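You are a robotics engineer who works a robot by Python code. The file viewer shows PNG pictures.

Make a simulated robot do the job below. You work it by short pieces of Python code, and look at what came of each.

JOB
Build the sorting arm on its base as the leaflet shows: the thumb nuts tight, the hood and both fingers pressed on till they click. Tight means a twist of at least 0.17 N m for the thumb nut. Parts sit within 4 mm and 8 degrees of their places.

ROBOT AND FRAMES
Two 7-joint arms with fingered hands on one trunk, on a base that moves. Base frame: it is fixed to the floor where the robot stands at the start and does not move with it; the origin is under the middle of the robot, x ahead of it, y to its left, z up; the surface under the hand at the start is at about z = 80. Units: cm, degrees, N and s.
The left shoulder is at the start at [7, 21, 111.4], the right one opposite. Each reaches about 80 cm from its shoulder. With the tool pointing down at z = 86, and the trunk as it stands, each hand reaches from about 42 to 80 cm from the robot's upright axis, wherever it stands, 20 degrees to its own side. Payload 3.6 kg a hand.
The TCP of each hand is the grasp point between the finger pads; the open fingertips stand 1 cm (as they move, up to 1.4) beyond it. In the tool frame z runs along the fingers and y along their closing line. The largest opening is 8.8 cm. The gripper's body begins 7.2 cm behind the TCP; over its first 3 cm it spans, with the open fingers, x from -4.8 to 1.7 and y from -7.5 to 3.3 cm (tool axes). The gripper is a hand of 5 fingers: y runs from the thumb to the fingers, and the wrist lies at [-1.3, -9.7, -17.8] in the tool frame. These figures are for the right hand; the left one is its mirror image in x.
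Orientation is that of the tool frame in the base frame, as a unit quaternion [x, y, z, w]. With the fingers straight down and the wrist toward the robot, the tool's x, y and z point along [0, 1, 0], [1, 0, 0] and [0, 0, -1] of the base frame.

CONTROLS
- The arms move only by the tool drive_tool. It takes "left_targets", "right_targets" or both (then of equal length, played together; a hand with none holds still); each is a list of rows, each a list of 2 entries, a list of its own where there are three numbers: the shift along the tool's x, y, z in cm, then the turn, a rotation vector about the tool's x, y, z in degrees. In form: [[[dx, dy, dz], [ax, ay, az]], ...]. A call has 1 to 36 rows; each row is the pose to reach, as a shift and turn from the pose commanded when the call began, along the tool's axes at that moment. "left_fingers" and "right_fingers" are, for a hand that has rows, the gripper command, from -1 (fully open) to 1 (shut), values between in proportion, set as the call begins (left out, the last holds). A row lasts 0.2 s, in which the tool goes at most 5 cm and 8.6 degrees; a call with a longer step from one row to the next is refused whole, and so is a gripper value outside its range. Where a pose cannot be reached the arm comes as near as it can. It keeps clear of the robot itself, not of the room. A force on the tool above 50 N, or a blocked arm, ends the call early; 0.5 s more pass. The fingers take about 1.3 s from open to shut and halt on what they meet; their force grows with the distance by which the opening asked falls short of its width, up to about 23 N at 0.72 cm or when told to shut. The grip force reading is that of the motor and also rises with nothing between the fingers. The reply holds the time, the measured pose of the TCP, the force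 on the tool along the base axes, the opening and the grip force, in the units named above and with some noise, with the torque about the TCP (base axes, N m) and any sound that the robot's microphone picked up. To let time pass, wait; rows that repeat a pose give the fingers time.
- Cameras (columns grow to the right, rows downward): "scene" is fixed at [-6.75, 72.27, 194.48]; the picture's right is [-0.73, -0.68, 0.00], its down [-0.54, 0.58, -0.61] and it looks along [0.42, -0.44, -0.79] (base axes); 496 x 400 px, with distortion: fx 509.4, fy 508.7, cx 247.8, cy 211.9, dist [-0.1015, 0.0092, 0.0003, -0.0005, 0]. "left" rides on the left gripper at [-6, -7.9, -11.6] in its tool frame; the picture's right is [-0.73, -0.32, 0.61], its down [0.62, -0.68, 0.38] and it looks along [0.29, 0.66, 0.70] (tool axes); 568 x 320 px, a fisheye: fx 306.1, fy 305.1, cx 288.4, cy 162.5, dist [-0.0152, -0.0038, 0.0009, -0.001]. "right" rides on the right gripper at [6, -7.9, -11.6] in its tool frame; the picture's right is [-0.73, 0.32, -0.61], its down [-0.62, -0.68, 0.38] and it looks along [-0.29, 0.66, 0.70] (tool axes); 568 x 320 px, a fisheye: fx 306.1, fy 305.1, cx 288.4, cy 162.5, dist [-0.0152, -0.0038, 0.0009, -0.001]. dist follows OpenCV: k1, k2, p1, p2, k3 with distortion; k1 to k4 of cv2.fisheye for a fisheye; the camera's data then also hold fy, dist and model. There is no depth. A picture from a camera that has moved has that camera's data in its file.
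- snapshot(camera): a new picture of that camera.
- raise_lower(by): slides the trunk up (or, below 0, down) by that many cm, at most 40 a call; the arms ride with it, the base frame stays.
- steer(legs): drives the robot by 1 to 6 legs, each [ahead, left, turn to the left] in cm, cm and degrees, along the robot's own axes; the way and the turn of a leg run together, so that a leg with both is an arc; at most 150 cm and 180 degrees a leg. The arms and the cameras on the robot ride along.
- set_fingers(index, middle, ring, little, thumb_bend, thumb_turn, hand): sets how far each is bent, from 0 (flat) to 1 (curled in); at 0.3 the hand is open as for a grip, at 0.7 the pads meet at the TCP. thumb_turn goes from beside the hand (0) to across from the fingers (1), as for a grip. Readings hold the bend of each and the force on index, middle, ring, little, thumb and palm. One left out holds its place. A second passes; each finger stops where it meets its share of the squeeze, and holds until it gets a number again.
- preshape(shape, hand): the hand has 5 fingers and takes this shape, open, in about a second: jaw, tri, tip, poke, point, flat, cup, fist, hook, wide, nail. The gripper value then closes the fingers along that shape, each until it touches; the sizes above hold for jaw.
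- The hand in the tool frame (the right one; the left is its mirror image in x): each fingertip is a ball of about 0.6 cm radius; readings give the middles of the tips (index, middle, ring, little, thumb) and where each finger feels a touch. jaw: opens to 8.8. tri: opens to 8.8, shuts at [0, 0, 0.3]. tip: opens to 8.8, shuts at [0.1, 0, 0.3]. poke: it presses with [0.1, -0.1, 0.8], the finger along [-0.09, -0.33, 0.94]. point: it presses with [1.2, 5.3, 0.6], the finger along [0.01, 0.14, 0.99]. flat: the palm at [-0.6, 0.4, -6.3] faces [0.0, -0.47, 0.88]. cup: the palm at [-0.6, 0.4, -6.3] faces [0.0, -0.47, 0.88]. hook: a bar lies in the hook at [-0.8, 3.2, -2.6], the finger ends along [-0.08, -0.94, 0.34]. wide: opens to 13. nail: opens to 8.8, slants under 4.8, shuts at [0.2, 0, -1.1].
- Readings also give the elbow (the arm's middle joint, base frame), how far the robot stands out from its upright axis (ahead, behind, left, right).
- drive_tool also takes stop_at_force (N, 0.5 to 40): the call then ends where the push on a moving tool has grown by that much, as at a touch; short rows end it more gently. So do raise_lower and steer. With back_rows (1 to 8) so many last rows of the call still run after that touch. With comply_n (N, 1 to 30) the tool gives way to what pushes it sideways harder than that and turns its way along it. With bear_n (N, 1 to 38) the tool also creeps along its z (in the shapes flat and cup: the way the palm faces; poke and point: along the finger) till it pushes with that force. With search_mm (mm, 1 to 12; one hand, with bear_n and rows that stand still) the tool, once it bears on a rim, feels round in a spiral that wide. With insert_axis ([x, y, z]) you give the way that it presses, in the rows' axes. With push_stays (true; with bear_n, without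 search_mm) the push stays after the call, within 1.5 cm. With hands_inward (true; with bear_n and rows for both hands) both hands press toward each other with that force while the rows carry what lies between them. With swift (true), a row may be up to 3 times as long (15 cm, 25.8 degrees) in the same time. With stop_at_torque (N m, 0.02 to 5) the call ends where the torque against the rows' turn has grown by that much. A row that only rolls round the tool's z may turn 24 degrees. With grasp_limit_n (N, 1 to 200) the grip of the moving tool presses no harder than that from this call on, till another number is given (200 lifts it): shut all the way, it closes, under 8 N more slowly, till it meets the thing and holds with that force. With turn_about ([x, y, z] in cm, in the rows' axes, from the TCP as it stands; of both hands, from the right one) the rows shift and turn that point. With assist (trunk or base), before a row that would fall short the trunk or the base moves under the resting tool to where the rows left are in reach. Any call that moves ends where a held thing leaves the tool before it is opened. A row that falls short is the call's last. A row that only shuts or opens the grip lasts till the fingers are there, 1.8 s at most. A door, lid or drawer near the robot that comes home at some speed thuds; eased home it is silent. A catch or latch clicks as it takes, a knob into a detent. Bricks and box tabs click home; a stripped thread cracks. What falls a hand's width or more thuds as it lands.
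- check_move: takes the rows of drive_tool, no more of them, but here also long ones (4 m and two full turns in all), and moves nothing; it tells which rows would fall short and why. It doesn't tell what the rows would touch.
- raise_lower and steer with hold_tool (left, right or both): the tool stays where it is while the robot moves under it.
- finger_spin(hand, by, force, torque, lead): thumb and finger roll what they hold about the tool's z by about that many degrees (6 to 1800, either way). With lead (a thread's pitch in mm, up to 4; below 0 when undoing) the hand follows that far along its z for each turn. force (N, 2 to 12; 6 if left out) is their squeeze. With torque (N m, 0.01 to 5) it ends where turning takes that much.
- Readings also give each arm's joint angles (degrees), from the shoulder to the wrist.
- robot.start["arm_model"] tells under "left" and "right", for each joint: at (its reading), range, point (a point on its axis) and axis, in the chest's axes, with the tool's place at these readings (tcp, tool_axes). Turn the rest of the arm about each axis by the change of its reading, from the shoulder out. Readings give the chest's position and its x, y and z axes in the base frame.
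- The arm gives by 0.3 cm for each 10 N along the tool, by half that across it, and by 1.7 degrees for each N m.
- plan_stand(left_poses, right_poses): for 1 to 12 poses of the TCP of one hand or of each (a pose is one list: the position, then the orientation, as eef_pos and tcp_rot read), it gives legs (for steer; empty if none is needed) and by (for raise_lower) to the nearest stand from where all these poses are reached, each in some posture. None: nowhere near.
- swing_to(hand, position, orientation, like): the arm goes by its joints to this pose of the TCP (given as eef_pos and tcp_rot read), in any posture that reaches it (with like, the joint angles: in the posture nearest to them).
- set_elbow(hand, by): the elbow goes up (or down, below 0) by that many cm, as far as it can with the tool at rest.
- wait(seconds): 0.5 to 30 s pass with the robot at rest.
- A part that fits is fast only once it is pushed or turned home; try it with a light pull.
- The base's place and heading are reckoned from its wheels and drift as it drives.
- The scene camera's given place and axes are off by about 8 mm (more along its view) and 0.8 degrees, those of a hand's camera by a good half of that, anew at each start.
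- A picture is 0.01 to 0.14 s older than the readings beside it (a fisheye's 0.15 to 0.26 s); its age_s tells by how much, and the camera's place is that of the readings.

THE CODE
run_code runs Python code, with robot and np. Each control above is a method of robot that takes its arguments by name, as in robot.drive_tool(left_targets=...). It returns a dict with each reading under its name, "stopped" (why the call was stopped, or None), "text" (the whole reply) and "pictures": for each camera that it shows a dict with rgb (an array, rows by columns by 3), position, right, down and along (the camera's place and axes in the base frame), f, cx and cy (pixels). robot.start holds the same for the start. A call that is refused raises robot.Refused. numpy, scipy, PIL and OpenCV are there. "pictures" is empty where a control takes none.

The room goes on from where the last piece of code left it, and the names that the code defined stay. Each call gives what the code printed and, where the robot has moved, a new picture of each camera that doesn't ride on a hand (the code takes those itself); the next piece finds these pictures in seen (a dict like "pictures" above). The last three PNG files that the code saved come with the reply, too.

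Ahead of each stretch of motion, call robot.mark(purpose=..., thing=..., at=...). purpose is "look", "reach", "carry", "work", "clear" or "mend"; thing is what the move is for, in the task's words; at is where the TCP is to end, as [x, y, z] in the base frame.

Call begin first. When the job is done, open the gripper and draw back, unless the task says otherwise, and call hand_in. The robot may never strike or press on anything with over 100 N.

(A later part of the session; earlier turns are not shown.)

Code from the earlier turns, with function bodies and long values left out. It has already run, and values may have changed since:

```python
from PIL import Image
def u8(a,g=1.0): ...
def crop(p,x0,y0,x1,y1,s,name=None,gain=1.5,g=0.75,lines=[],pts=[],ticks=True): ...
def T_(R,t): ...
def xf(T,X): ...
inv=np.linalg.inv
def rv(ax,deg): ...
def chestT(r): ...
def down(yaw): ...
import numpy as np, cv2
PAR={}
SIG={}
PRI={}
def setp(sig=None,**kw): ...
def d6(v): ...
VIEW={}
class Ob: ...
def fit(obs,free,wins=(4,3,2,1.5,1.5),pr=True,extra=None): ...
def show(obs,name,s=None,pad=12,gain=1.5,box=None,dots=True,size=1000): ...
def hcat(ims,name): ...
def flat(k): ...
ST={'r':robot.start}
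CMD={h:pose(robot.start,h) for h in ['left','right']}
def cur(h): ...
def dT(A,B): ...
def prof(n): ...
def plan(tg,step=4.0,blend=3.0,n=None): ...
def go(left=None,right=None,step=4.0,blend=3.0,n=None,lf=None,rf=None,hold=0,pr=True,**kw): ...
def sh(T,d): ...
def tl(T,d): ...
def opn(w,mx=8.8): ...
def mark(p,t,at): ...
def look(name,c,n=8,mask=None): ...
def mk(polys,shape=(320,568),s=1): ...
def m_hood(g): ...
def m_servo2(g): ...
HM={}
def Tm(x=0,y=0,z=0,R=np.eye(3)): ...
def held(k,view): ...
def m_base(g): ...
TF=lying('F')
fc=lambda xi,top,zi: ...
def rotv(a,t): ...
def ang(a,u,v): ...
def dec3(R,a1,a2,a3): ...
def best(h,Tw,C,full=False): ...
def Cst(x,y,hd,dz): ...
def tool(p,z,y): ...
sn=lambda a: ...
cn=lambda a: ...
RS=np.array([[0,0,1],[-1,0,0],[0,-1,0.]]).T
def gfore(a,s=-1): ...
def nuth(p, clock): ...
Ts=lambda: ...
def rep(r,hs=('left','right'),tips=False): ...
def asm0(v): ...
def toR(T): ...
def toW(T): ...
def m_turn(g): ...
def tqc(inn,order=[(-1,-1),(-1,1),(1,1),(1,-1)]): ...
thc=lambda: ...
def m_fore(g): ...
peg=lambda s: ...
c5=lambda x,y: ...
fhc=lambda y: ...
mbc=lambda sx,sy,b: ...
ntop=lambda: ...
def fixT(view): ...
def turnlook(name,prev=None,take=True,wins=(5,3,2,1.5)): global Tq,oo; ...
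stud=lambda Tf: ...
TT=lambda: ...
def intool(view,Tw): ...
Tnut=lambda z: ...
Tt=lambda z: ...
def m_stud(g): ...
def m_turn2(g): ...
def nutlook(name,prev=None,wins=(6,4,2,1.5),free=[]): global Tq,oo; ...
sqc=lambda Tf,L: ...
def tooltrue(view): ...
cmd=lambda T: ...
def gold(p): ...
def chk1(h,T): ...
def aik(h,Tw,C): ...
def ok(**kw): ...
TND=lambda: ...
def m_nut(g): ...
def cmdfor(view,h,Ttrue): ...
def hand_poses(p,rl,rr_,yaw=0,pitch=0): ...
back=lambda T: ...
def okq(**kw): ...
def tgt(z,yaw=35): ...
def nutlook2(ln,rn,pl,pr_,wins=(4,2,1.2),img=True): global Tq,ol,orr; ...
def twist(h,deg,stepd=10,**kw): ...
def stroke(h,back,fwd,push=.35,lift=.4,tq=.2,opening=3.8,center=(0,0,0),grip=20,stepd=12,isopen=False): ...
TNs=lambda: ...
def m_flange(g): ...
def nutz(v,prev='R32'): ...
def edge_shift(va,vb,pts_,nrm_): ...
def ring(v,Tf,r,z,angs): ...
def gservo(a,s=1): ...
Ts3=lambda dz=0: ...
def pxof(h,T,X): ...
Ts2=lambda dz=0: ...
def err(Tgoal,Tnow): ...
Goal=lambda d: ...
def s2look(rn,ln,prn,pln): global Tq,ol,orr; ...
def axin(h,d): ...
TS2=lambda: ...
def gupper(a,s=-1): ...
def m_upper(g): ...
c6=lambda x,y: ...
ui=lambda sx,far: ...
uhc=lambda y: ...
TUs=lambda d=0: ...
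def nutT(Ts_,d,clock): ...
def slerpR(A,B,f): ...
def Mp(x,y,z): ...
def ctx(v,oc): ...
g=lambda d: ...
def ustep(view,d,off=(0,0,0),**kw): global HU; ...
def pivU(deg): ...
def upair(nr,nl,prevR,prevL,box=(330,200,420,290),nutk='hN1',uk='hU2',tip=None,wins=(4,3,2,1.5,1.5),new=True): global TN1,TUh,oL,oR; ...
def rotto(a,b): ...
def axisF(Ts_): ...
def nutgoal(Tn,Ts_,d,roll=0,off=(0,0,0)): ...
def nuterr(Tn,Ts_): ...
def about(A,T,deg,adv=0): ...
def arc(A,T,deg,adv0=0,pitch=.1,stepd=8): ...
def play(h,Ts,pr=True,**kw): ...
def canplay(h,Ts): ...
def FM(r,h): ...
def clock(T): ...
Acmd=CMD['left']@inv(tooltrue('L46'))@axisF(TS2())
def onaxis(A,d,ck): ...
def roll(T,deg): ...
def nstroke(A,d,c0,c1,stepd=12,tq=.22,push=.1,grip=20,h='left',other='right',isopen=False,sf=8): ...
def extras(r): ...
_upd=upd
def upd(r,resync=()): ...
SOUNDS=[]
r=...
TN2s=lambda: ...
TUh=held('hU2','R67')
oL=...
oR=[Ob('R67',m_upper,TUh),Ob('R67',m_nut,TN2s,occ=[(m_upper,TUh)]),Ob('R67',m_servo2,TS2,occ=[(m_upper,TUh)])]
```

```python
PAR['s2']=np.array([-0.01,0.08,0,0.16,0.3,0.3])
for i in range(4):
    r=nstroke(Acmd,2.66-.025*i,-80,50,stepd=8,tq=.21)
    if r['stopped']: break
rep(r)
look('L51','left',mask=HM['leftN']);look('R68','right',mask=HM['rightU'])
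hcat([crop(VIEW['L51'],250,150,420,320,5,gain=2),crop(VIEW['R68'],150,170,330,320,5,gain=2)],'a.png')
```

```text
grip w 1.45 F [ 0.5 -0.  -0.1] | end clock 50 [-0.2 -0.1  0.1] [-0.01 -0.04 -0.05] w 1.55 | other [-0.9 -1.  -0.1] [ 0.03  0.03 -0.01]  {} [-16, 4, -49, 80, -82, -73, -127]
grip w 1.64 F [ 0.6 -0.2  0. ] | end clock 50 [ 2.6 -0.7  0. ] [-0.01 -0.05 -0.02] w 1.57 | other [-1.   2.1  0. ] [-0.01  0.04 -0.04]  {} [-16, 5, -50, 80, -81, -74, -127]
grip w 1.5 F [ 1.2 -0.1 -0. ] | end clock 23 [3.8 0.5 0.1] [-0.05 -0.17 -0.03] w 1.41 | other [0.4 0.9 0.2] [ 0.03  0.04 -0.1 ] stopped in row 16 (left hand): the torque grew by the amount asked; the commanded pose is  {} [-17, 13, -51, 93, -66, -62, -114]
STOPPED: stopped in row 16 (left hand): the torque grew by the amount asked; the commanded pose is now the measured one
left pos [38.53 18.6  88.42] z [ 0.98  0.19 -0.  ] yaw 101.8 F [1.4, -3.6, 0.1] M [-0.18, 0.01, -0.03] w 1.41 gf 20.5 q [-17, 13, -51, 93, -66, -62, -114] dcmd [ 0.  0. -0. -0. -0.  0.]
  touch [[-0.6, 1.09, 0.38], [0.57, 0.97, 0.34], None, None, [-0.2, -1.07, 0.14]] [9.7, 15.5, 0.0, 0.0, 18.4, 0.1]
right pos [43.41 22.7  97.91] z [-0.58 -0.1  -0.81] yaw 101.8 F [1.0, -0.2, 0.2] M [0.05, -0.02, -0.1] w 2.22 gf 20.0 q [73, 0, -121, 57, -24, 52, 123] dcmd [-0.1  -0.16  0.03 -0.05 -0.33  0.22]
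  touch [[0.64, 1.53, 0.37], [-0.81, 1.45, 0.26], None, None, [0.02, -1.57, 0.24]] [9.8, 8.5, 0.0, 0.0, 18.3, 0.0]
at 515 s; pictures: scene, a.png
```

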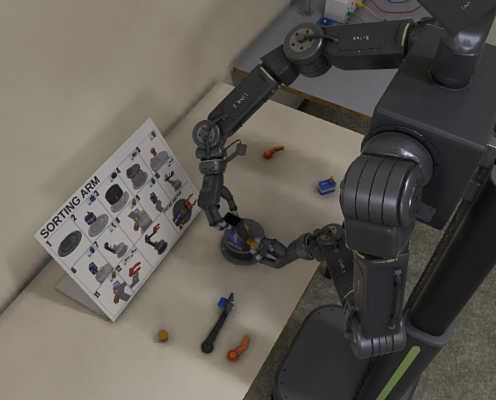

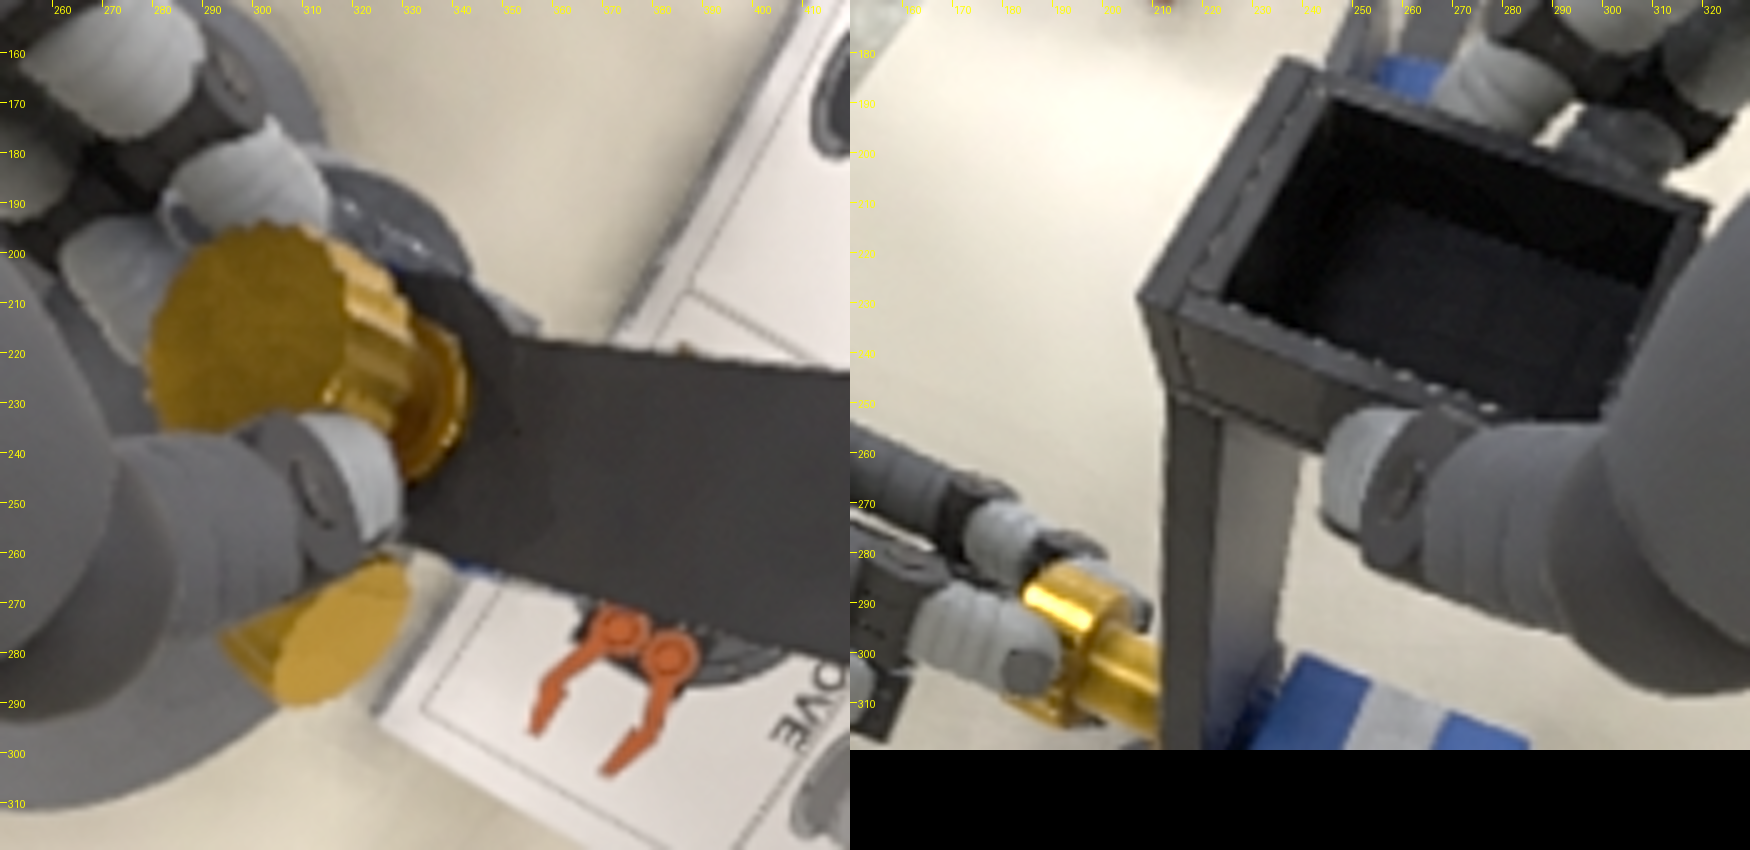

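```python
def meanFM(n=10,hs=('left','right')):
    R_=[robot.snapshot(camera='scene') for i in range(n)];Rm=Tm()[:3,:3]
    return {h:(np.round(Rm.T@np.mean([q[h+'_force'] for q in R_],0),2),np.round(Rm.T@np.mean([q[h+'_torque'] for q in R_],0),3)) for h in hs}
print(meanFM())
S=CMD['left'];r=play('left',[roll(S,a) for a in np.arange(1.5,13,1.5)],stop_at_torque=.09,stop_at_force=6);print(clock(cur('left')),FM(r,'left'))
print(meanFM())
```

```text
Traceback (most recent call last):
  File "code142", line 4, in <module>
    print(meanFM())
          ~~~~~~^^
  File "code142", line 3, in meanFM
    return {h:(np.round(Rm.T@np.mean([q[h+'_force'] for q in R_],0),2),np.round(Rm.T@np.mean([q[h+'_torque'] for q in R_],0),3)) for h in hs}
                                      ~^^^^^^^^^^^^
KeyError: 'left_force'
at 515 s; pictures: none, as the robot has not moved
```

```python
S=CMD['left'];r=play('left',[roll(S,a) for a in np.arange(1.5,13,1.5)],stop_at_torque=.1,stop_at_force=6);print(clock(cur('left')),FM(r,'left'),FM(r,'right'))
print([ln for ln in r['text'].split('\n') if 'torque' in ln])
```

```text
left pos [38.54 18.58 88.39] z [ 0.98  0.19 -0.  ] yaw 101.4 F [0.3, -0.8, 0.0] M [-0.26, -0.03, 0.01] w 1.36 gf 20.0 q [-16, 10, -52, 88, -72, -68, -120] dcmd [ 0.03  0.01  0.01  0.09  0.13 -0.57]
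  touch [[-0.63, 1.12, 0.33], [0.62, 0.92, 0.4], None, None, [0.0, -1.06, 0.2]] [10.1, 12.8, 0.0, 0.0, 18.5, 0.1]
34.43818941819313 (array([0.8, 0.1, 0. ]), array([-0.03, -0.26,  0.01])) (array([ 1.1,  0.5, -0.7]), array([-0.02,  0.04, -0.01]))
['left_torque: [-0.26, -0.03, 0.01]', 'right_torque: [0.03, 0.03, -0.01]']
at 518 s; pictures: scene
```

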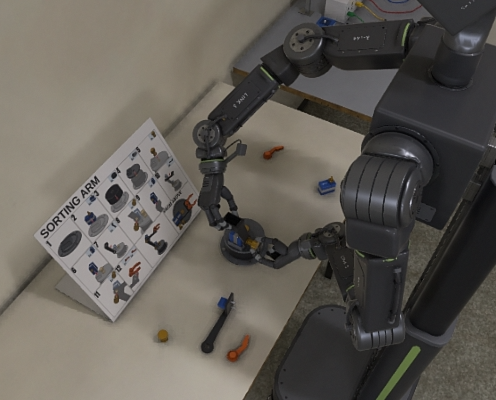

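```python
C=chestT(ST['r']);print(C[:3,3],np.degrees(np.arctan2(C[1,0],C[0,0])))
TS3n=lambda:Tm(-6.12,1.75,19.0,RS)
TFn=lambda:Tm(-6.12,-2.75,20.05)
def gfore(a,s=-1,y=3.0): 
    z=np.array([0,-cn(a),-sn(a)]);return tool(np.array([10.96,y,.61])-.28*z,z,[s,0,0])
def gbeam(t=5,zz=13.8,yw=0): 
    return Tm()@tool([-4.9,-2.4,zz],rv([0,0,1],yw)@np.array([-cn(t),0,-sn(t)]),rv([0,0,1],yw)@np.array([0,1,0]))
P={'pickB':('right',flat('B')()@gservo(50)),'put3':('right',TS3n()@gservo(50)),'put3up':('right',sh(TS3n(),[0,0,4])@gservo(50)),'beam':('right',gbeam()),
   'pickF40':('left',TF()@gfore(40,1)),'putF30':('left',TFn()@gfore(30,1)),'putF40':('left',TFn()@gfore(40,1)),'putF50':('left',TFn()@gfore(50,1)),
   'N2':('left',T_(down(-60),[40.4,49.1,82.8]))}
for c in (-140,-120,-90,-45,0,30): P['n%d'%c]=('left',nutT(TS3n(),2.8,c))
def table(P,stands):
    print('%-16s'%'stand',*['%7s'%k for k in P])
    for (bk,lf,dz) in stands:
        Cc=C@T_(np.eye(3),[-bk,lf,dz]);print('%-16s'%str((bk,lf,dz)),*['%7d'%best(h,toR(T),Cc) for h,T in P.values()])
table(P,[(0,0,0),(4,0,0),(8,0,0),(8,-4,0),(8,4,0),(12,0,0),(8,0,-5),(12,0,-5),(12,0,-10)])
```

```text
[  7.93   3.09 138.15] 12.909153968450067
stand              pickB    put3  put3up    beam pickF40  putF30  putF40  putF50      N2   n-140   n-120    n-90    n-45      n0     n30
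(0, 0, 0)             38      24      22      45      46       0      12      24      36      22      35      30      14       5       5
(4, 0, 0)             43      31      29      43      51     -99       1      16      28      25      39      32      18       8       7
(8, 0, 0)             47      37      35      40      56     -99     -99       3     -99      28      41      36      22      13      11
(8, -4, 0)            47      32      32      33      59     -99     -99       3     -99      26      38      36      22      19      12
(8, 4, 0)             48      38      33      46      53     -99     -99       0     -99      29      41      37      24      12       8
(12, 0, 0)            52      38      38      36      62     -99     -99     -99     -99      29      42      41      27      20      11
(8, 0, -5)            41      34      33      46      44     -99     -12       7      26      36      36      25      13       7       3
(12, 0, -5)           40      38      38      43      50     -99     -99     -99     -99      38      41      30      18      13       5
(12, 0, -10)          32      37      37      47      39     -99     -99      -7      21      36      30      20      10       5       0
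at 518 s; pictures: none, as the robot has not moved
```

```python
aF=50
GB=toR(flat('B')()@gservo(50));GF=toR(TF()@gfore(aF,1))
preB=tl(GB,[0,0,-4.5]);preF=tl(GF,[0,0,-5.5])
R0_=CMD['right'];L0_=CMD['left']
ra=tl(R0_,[0,0,-4.5]);rb=T_(slerpR(R0_,preB,.15),Mp(2,3,24));rc=T_(slerpR(R0_,preB,.8),Mp(26,-10,13))
RW=[ra,rb,rc,preB]
la=tl(L0_,[0,0,-4]);lb=T_(slerpR(L0_,preF,.35),Mp(-8,-12,11));lc=T_(slerpR(L0_,preF,.9),Mp(-17.5,-11.5,8.5))
LW=[la,lb,lc,preF]
print(xf(inv(Tm()),preB[:3,3]),xf(inv(Tm()),preF[:3,3]))
pl=plan({'right':RW,'left':LW},4,2.0);print(len(pl['right']))
for Tr,Tl in list(zip(pl['right'],pl['left']))[::2]:
    print('R',np.round(xf(inv(Tm()),Tr[:3,3]),1),'cam',np.round(xf(inv(Tm())@Tr,[6,-7.9,-11.6]),1),'| L',np.round(xf(inv(Tm()),Tl[:3,3]),1),'cam',np.round(xf(inv(Tm())@Tl,[-6,-7.9,-11.6]),1),'knuckle',np.round(xf(inv(Tm())@Tl,[4.8,4,-6]),1))
print(ok(right=RW,left=LW,blend=2))
```

```text
[ 32.05 -15.01   5.59] [-18.38 -11.07   6.84]
23
R [-6.4  1.  19.1] cam [ 1.8  2.9 31.8] | L [-3.5 -7.   8.3] cam [ -4.3 -18.6  18.2] knuckle [ -2.1 -13.1   2.3]
R [-3.6  2.8 22.3] cam [ 5.   3.8 34.9] | L [ -4.3 -10.    8.7] cam [ -5.8 -21.4  18.8] knuckle [ -1.9 -16.1   3.1]
R [ 1.7  2.6 23.9] cam [10.6  1.8 36.2] | L [ -5.7 -10.8   9.5] cam [ -8.3 -22.   19.5] knuckle [ -1.7 -16.8   4.7]
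R [ 5.5  0.7 22.4] cam [14.3 -1.9 34.5] | L [ -7.  -11.5  10.3] cam [-10.7 -22.7  20.1] knuckle [ -1.6 -17.3   6.7]
R [ 9.2 -1.3 20.7] cam [17.5 -5.7 32.7] | L [ -8.3 -12.2  11. ] cam [-13.1 -23.4  20.2] knuckle [ -1.9 -17.6   8.9]
R [12.9 -3.3 19. ] cam [20.3 -9.3 30.8] | L [-10.  -12.2  10.6] cam [-15.7 -23.5  19.1] knuckle [ -2.9 -17.   10.1]
R [16.5 -5.2 17.3] cam [ 22.8 -12.7  29.1] | L [-11.7 -12.1  10.2] cam [-18.2 -23.7  17.8] knuckle [ -4.3 -16.3  11.3]
R [20.2 -7.2 15.6] cam [ 24.9 -15.8  27.3] | L [-13.5 -12.    9.7] cam [-20.4 -23.9  16.3] knuckle [ -6.1 -15.6  12.5]
R [23.9 -9.2 13.9] cam [ 26.9 -18.5  25.7] | L [-15.2 -11.9   9.3] cam [-22.4 -24.2  14.8] knuckle [ -8.3 -14.8  13.7]
R [ 27.3 -11.4  11.2] cam [ 28.4 -21.   23. ] | L [-16.9 -11.8   8.8] cam [-24.1 -24.6  13.3] knuckle [-10.9 -14.   14.7]
R [ 30.5 -13.8   7.5] cam [ 29.7 -23.3  19.4] | L [-18.1 -11.4   7.7] cam [-25.  -24.6  11.1] knuckle [-13.2 -12.9  14.8]
R [ 32.  -15.    5.6] cam [ 30.4 -24.2  17.6] | L [-18.4 -11.1   6.8] cam [-25.1 -24.5   9.7] knuckle [-14.3 -12.2  14.4]
True
at 518 s; pictures: scene
```

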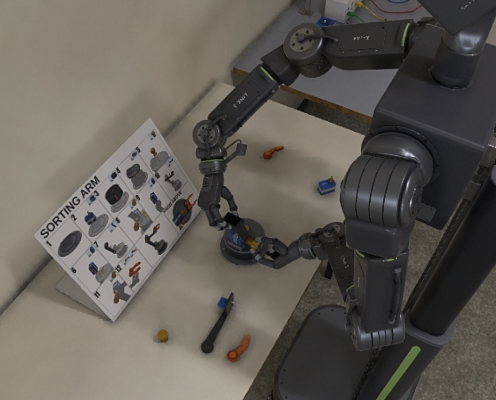

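```python
mark('clear','thumb nut and upper arm',ra)
r=upd(robot.drive_tool(left_targets=[[[0,0,0],[0,0,-2]]],right_targets=[[[0,0,0],[0,0,0]]],left_fingers=opn(5.8),right_fingers=opn(4.6)),['left','right'])
r=upd(robot.drive_tool(left_targets=[[[0,0,0],[0,0,0]]],right_targets=[[[0,0,0],[0,0,0]]]),['left','right']) if r['left_gripper_width']<3.2 or r['right_gripper_width']<4 else r
rep(r);look('R69','right',mask=HM['right3'])
mark('reach','servo and forearm',preB)
if ok(right=RW,left=LW,blend=2): r=go(right=RW,left=LW,blend=2,hold=1)
look('R70','right',mask=HM['right3']);look('L52','left',mask=HM['left2']);look('S9','scene')
a=Image.fromarray(u8(VIEW['R70']['rgb']*1.5,.7)).resize((1136,640),Image.BICUBIC);b=Image.fromarray(u8(VIEW['L52']['rgb']*1.5,.7)).resize((1136,640),Image.BICUBIC)
a.save('a.png');b.save('b.png');hcat([crop(VIEW['R69'],150,170,330,320,4,gain=2),crop(VIEW['S9'],200,190,300,280,7,gain=2)],'c.png')
```

```text
left pos [38.5  18.61 88.23] z [ 0.98  0.19 -0.  ] yaw 101.6 F [0.3, -0.3, 0.1] M [0.0, 0.0, 0.01] w 5.97 gf 0.0 q [-16, 10, -52, 89, -71, -68, -120] dcmd [-0.  0.  0.  0. -0.  0.]
right pos [43.35 22.79 97.86] z [-0.58 -0.11 -0.8 ] yaw 101.9 F [0.1, 0.5, 0.6] M [0.0, -0.01, -0.01] w 4.61 gf 0.1 q [73, 0, -121, 57, -24, 52, 123] dcmd [ 0.  0. -0. -0. -0. -0.]
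left pos [29.88 31.88 87.17] z [ 0.73  0.25 -0.64] yaw -71.3 F [-0.3, 0.5, -1.0] M [-0.02, 0.01, 0.03] w 5.97 gf 0.0 q [-37, 48, -24, 106, 9, 7, -51] dcmd [ 0.23  0.04  0.03  0.18  0.26 -0.11]
right pos [ 37.43 -18.03  85.7 ] z [ 0.38  0.67 -0.64] yaw -29.8 F [0.8, 1.0, -0.5] M [0.03, 0.03, 0.0] w 4.56 gf 0.0 q [-49, 10, 10, 99, -44, 12, 118] dcmd [-0.01 -0.1   0.07 -0.23  0.17  0.17]
at 526 s; pictures: scene, a.png, b.png, c.png
```

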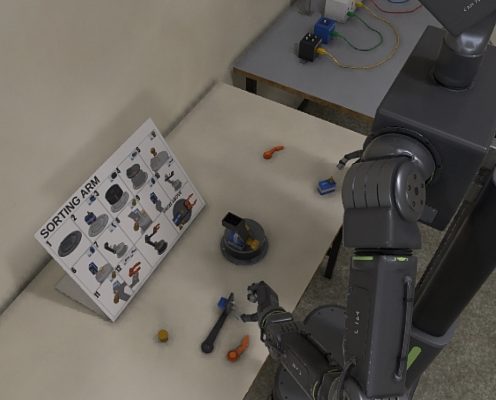

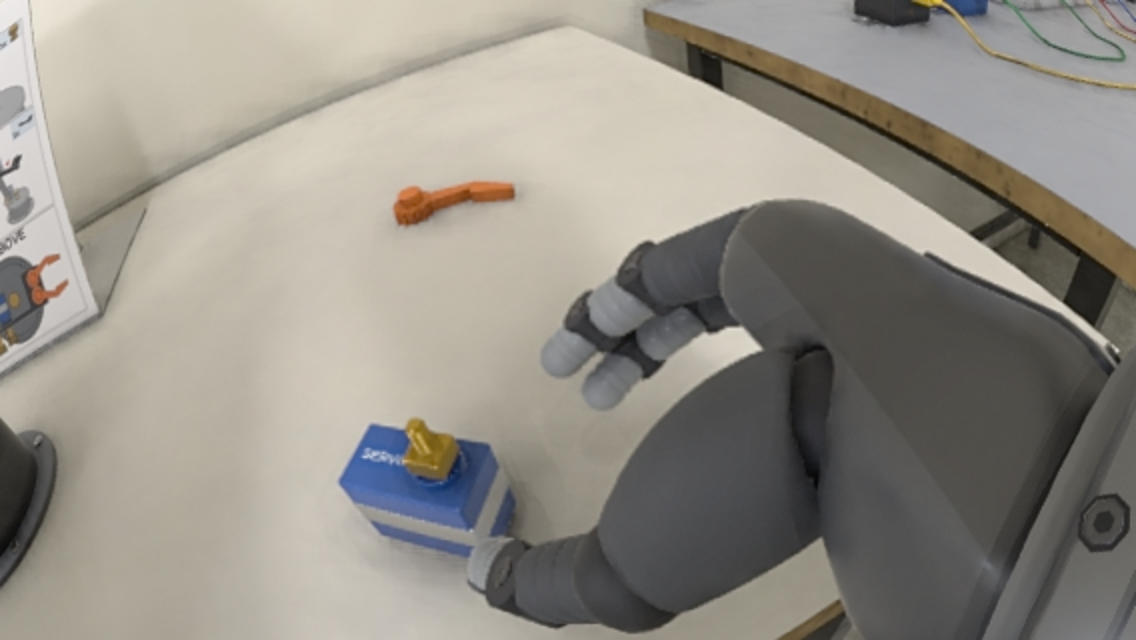

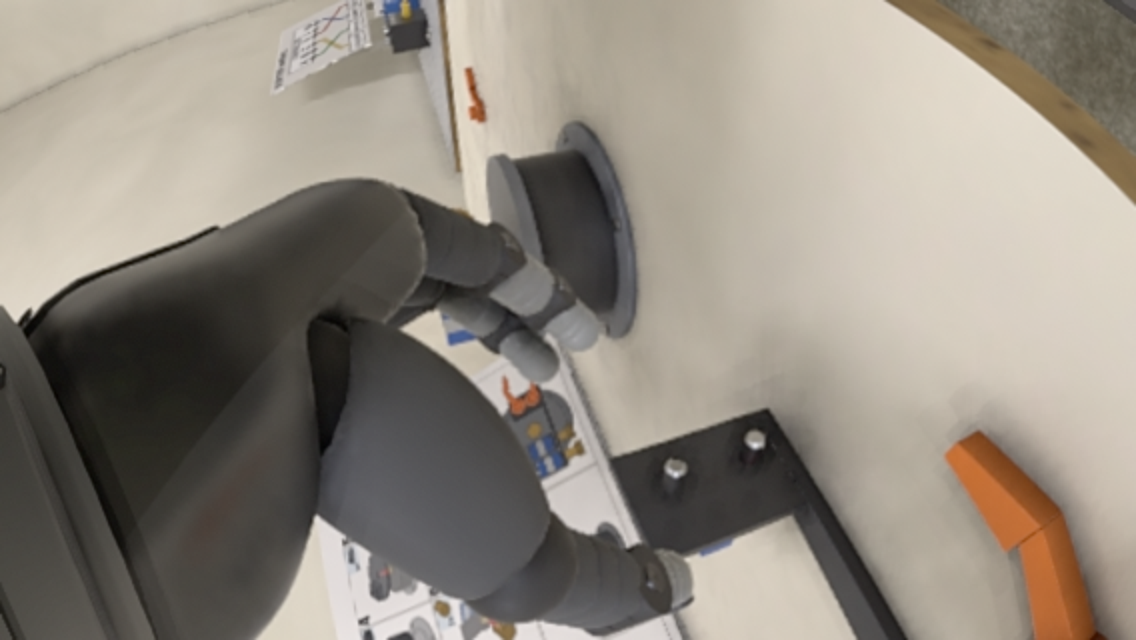

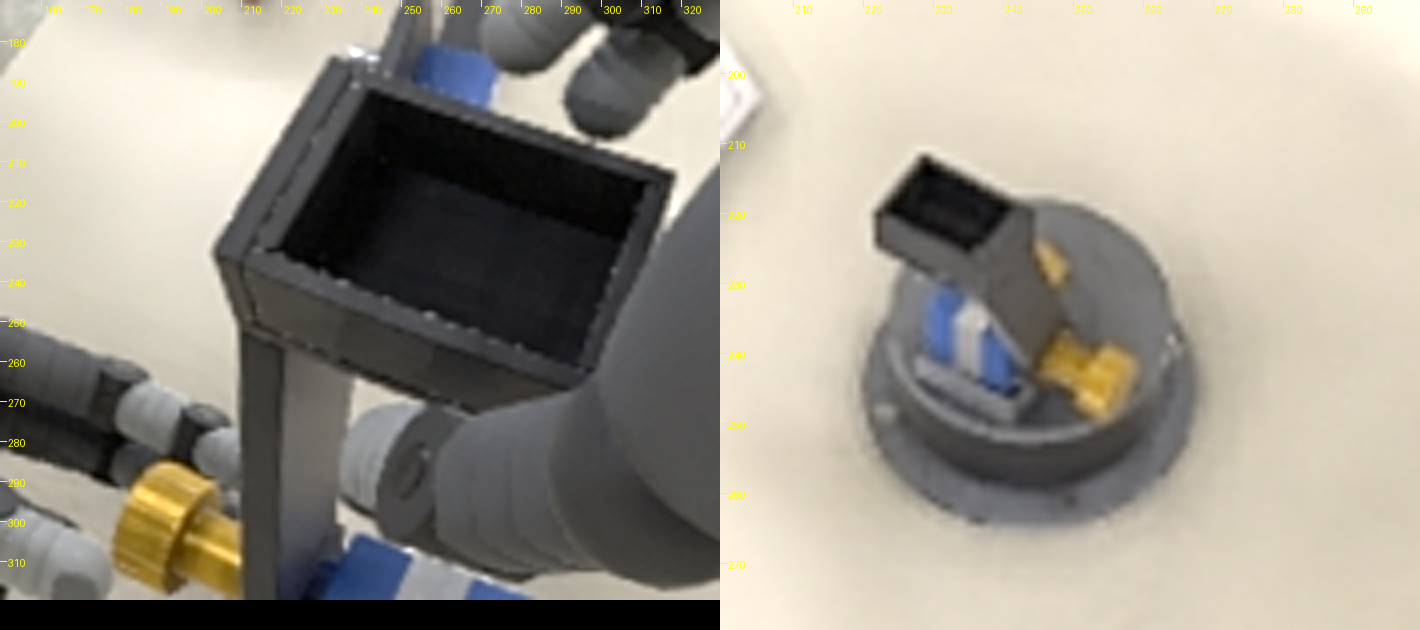

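```python
VIEW['R70']['mask']=mk([[(530,350),(570,290),(630,235),(760,195),(850,200),(1136,360),(1136,640),(560,640),(462,590),(470,540),(520,530),(590,530),(600,490),(575,400)]],s=2)
VIEW['L52']['mask']=mk([[(0,330),(380,170),(520,220),(605,320),(560,380),(500,400),(555,505),(640,540),(695,550),(700,610),(600,640),(0,640)]],s=2)
HM['rightO']=VIEW['R70']['mask'];HM['leftO']=VIEW['L52']['mask']
for v in ('R70','L52'): SIG['v_'+v]=np.array([.2,.2,.2,.3,.3,.3])
setp([.15,.15,1.5],B=PAR['B'].copy(),F=PAR['F'].copy())
oR=[Ob('R70',m_servo2,flat('B')),Ob('R70',m_base,flat('base'),occ=[(m_hood,Ts)]),Ob('R70',m_hood,Ts)]
fit(oR,['v_R70','B'],wins=(7,5,4,3,2,1.5));print(PAR['v_R70'])
oL=[Ob('L52',m_fore,TF),Ob('L52',m_base,flat('base'),occ=[(m_hood,Ts),(m_turn,TT)]),Ob('L52',m_hood,Ts,occ=[(m_turn,TT)]),Ob('L52',m_turn2,TT,occ=[(m_hood,Ts)])]
fit(oL,['v_L52','F'],wins=(7,5,4,3,2,1.5));print(PAR['v_L52'])
show(oR[:1],'a.png',s=8,gain=1.5);show(oL,'b.png',box=(230,50,470,320),s=4,gain=2)
```

```text
R70:111/0.20 R70:25/0.55 R70:21/0.27
  B [  40.28  -13.81 -116.84] +- [0.1  0.09 0.42]
[ 0.02 -0.02 -0.04 -0.03  0.01  0.26]
L52:78/0.23 L52:39/0.57 L52:39/0.51 L52:22/0.24
  F [ 31.39  43.68 -71.29] +- [0.1  0.06 0.34]
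[-0.    0.01 -0.27  0.07 -0.02 -0.19]
at 526 s; pictures: a.png, b.png
```

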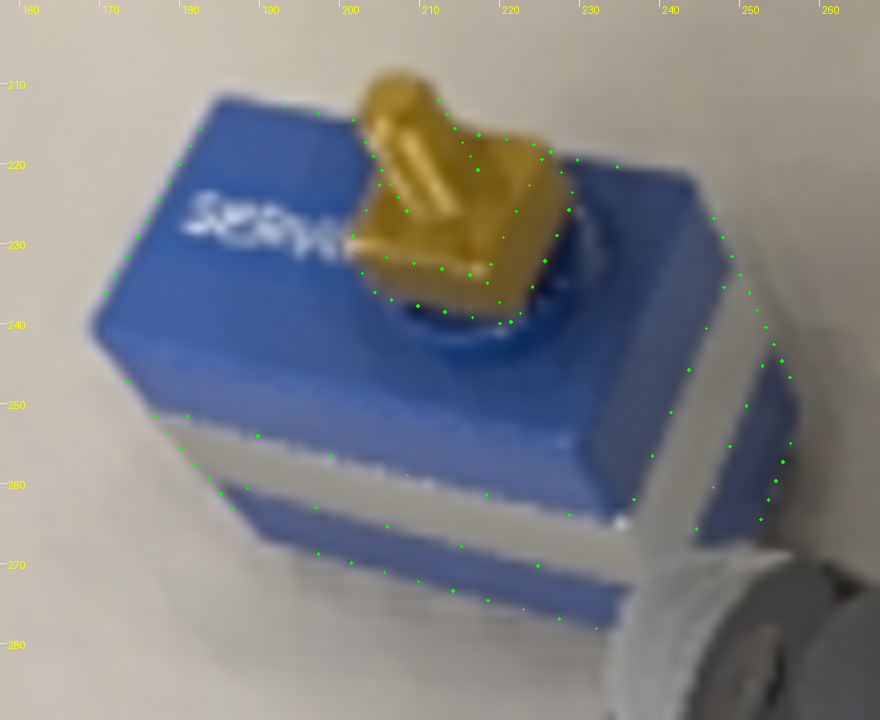

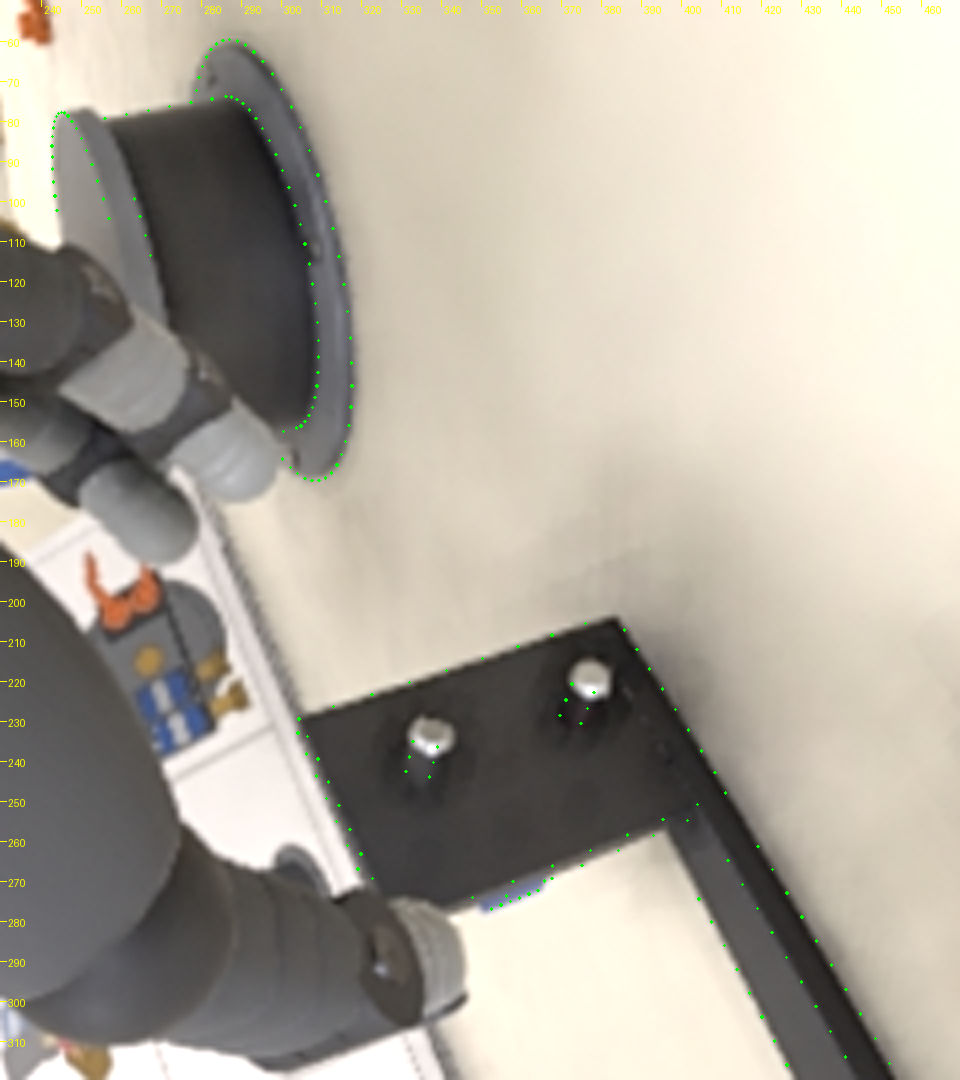

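```python
GBc=cmdfor('R70','right',flat('B')()@gservo(50));GFc=cmdfor('L52','left',TF()@gfore(aF,1))
print(dT(CMD['right'],GBc),dT(CMD['left'],GFc))
RW=[tl(GBc,[0,0,-2.5]),GBc];LW=[tl(GFc,[0,0,-3.2]),GFc]
mark('reach','servo and forearm',GBc)
if ok(right=RW,left=LW,blend=1): r=go(right=RW,left=LW,blend=1,step=1.5,hold=1,stop_at_force=5)
look('R71','right',mask=HM['rightO']);look('L53','left',mask=HM['leftO'])
for v,p in (('R71','R70'),('L53','L52')): SIG['v_'+v]=np.array([.15,.15,.15,.25,.25,.25]);PAR['v_'+v]=PAR['v_'+p].copy();PRI['v_'+v]=PAR['v_'+p].copy()
oR=[Ob('R71',m_servo2,flat('B'))];fit(oR,['v_R71'],wins=(5,4,3,2,1.5))
oL=[Ob('L53',m_fore,TF),Ob('L53',m_base,flat('base'),occ=[(m_hood,Ts),(m_turn,TT)]),Ob('L53',m_hood,Ts,occ=[(m_turn,TT)]),Ob('L53',m_turn2,TT,occ=[(m_hood,Ts)])]
fit(oL,['v_L53'],wins=(5,4,3,2,1.5))
print('R err',dT(flat('B')()@gservo(50),tooltrue('R71')),'L err',dT(TF()@gfore(aF,1),tooltrue('L53')))
show(oR[:1],'a.png',box=(180,140,340,300),s=6,gain=1.5);show(oL,'b.png',box=(200,30,440,320),s=4,gain=2)
```

```text
[-0.04  0.11  4.62  2.42 -0.33 -2.13] [-0.05 -0.    5.7   0.2  -0.06 -0.08]
left pos [33.83 33.31 83.47] z [ 0.73  0.25 -0.64] yaw -71.4 F [-1.0, 0.3, 0.4] M [0.01, 0.0, 0.03] w 5.97 gf 0.0 q [-22, 47, -34, 94, 9, 10, -47] dcmd [ 0.14 -0.06 -0.07 -0.06  0.18  0.1 ]
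right pos [ 39.21 -14.95  82.74] z [ 0.34  0.68 -0.64] yaw -26.6 F [-0.1, 1.0, -0.3] M [0.04, -0.01, 0.0] w 4.56 gf 0.0 q [-41, 9, 6, 92, -45, 13, 115] dcmd [ 0.05 -0.17  0.08 -0.31  0.22  0.11]
R71:102/0.16
L53:60/0.27 L53:25/1.13 L53:39/0.31 L53:28/0.29
R err [-0.08 -0.02  0.18  0.01  0.21  0.01] L err [ 0.04 -0.03  0.05 -0.18 -0.04  0.16]
at 529 s; pictures: scene, a.png, b.png
```

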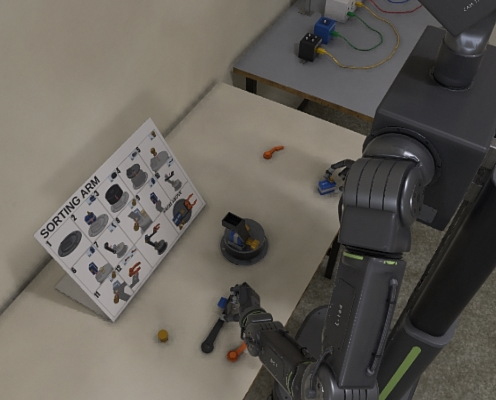

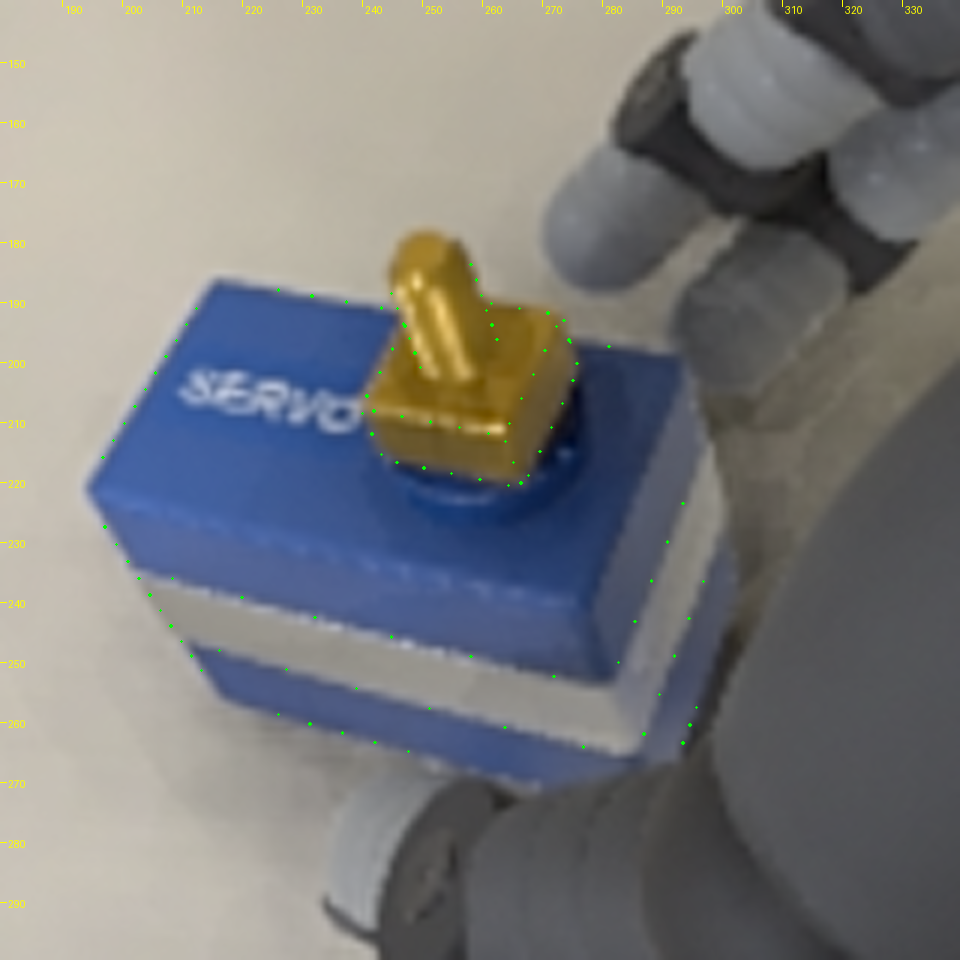

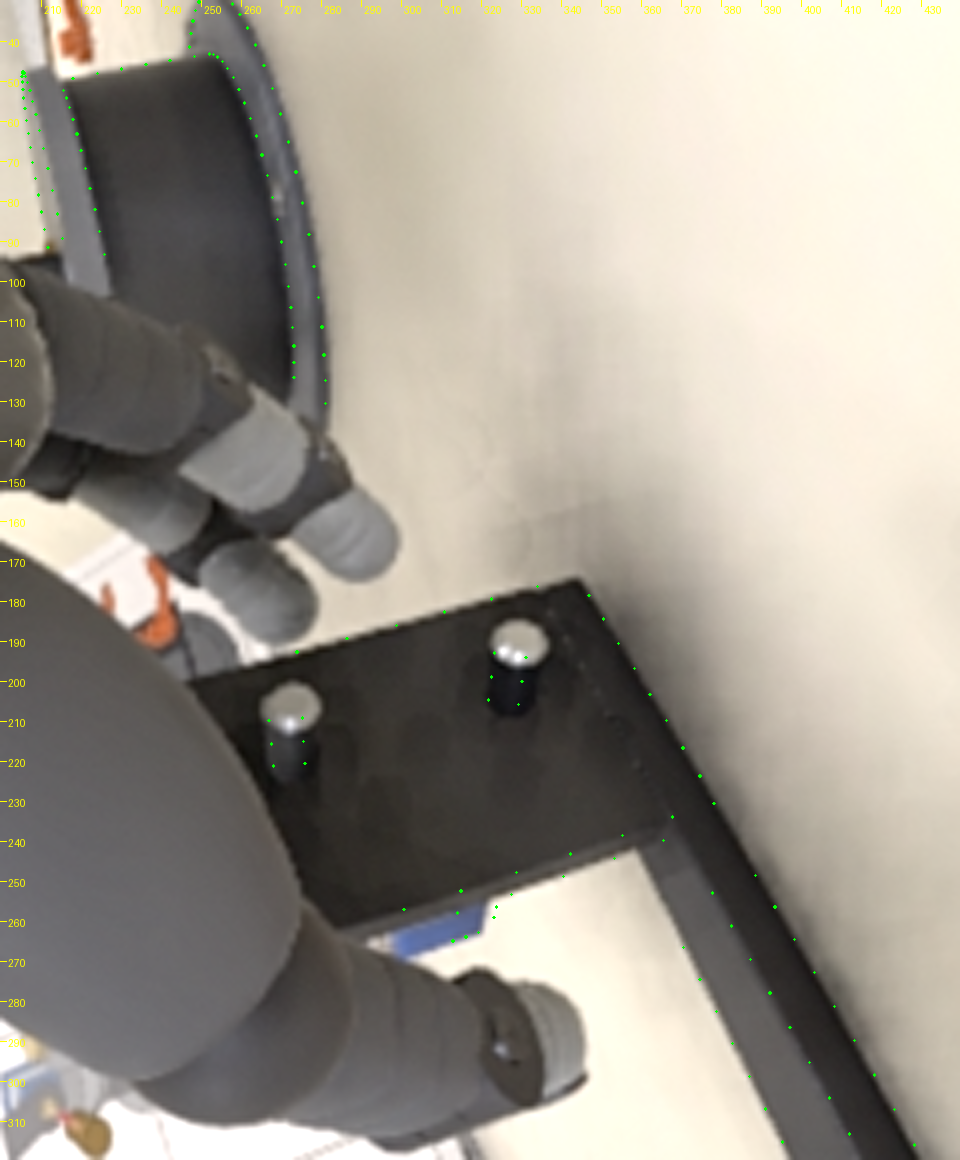

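```python
setp([.05,.05,.05,.3,.05],fp=np.array([9.061,12.862,5.788,0.5,0.882]))
setp([.05,.05,.05,.1,.1],fg=PAR['fg'].copy())
o2=[Ob('L52',m_fore,TF)]+oL
fit(o2,['v_L53','fp'],wins=(2,1.5,1.5))
show(oL[:1],'c.png',box=(240,160,400,290),s=6,gain=3)
zm=(PAR['fp'][3]+PAR['fp'][4])/2
def gfore(a,s=1,y=3.8): 
    z=np.array([0,-cn(a),-sn(a)]);return tool(np.array([10.96,y,zm])-.25*z,z,[s,0,0])
aF=62
GFc=cmdfor('L53','left',TF()@gfore(aF));print(zm,dT(CMD['left'],GFc),'cam',xf(inv(Tm())@toW(GFc),[-6,-7.9,-11.6]),best('left',toR(TFn()@gfore(aF)),C,True))
mark('reach','servo and forearm',GFc)
if ok(left=GFc): r=go(left=GFc,step=2.5,stop_at_force=5)
r=upd(robot.drive_tool(left_targets=[[[0,0,0],[0,0,0]]],right_targets=[[[0,0,0],[0,0,0]]],left_fingers=1.0,right_fingers=1.0,grasp_limit_n=18))
rep(r,tips=True)
look('R72','right',mask=HM['rightU']);look('L54','left',mask=HM['leftN'])
crop(VIEW['R72'],180,140,340,300,6,'a.png');crop(VIEW['L54'],200,60,460,320,4,'b.png',gain=2.2)
```

```text
L52:78/0.23 L53:60/0.26 L53:25/1.10 L53:39/0.31 L53:28/0.30
  fp [ 9.07 12.85  5.81  0.38  0.89] +- [0.02 0.02 0.02 0.04 0.02]
0.6324041415978254 [ 0.5   0.02 -0.56  0.22 12.05 -0.13] cam [-25.09 -20.32   3.92] (33, array([  78.,   24., -114.,   82.,  -44.,   48.,  129.]), array([ 35.,  41., 131.]))
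left pos [33.79 33.12 84.18] z [ 0.83  0.29 -0.47] yaw -71.1 F [0.0, 0.1, 0.3] M [0.01, 0.03, 0.01] w 5.97 gf 0.0 q [-28, 39, -26, 90, 4, 20, -57] dcmd [ 0.13  0.09 -0.01 -0.05 -0.27  0.11]
left pos [33.79 33.13 84.18] z [ 0.83  0.29 -0.47] yaw -71.0 F [0.04, 0.0, 0.07] M [-0.03, 0.03, 0.01] w 3.37 gf 16.7 q [-28, 39, -26, 90, 4, 20, -57] dcmd [ 0.13  0.08 -0.01  0.01 -0.28  0.02]
  touch [[-0.74, 1.46, 0.38], None, None, None, [0.01, -2.3, 0.27]] [1.9, 0.1, 0.0, 0.0, 1.9, 0.0]
  tips [[-0.71, 1.91, 0.4], [0.83, 2.12, 0.29], [2.07, -0.63, -4.55], [3.03, -0.74, -5.15], [0.01, -2.85, 0.32]]
right pos [ 39.19 -14.95  82.73] z [ 0.34  0.68 -0.64] yaw -26.6 F [-0.02, -0.13, 0.29] M [0.02, -0.01, -0.02] w 1.64 gf 17.8 q [-41, 9, 6, 92, -45, 13, 115] dcmd [ 0.04 -0.19  0.08 -0.31  0.22  0.11]
  touch [[0.81, 0.82, 0.4], [-0.71, 0.96, 0.28], None, None, [0.0, -1.51, 0.28]] [10.5, 7.3, 0.0, 0.0, 17.9, 0.0]
  tips [[0.78, 1.32, 0.38], [-0.68, 1.33, 0.33], [-2.1, -0.61, -4.89], [-2.98, -0.7, -5.41], [0.07, -1.84, 0.12]]
at 532 s; pictures: scene, c.png, a.png, b.png
```

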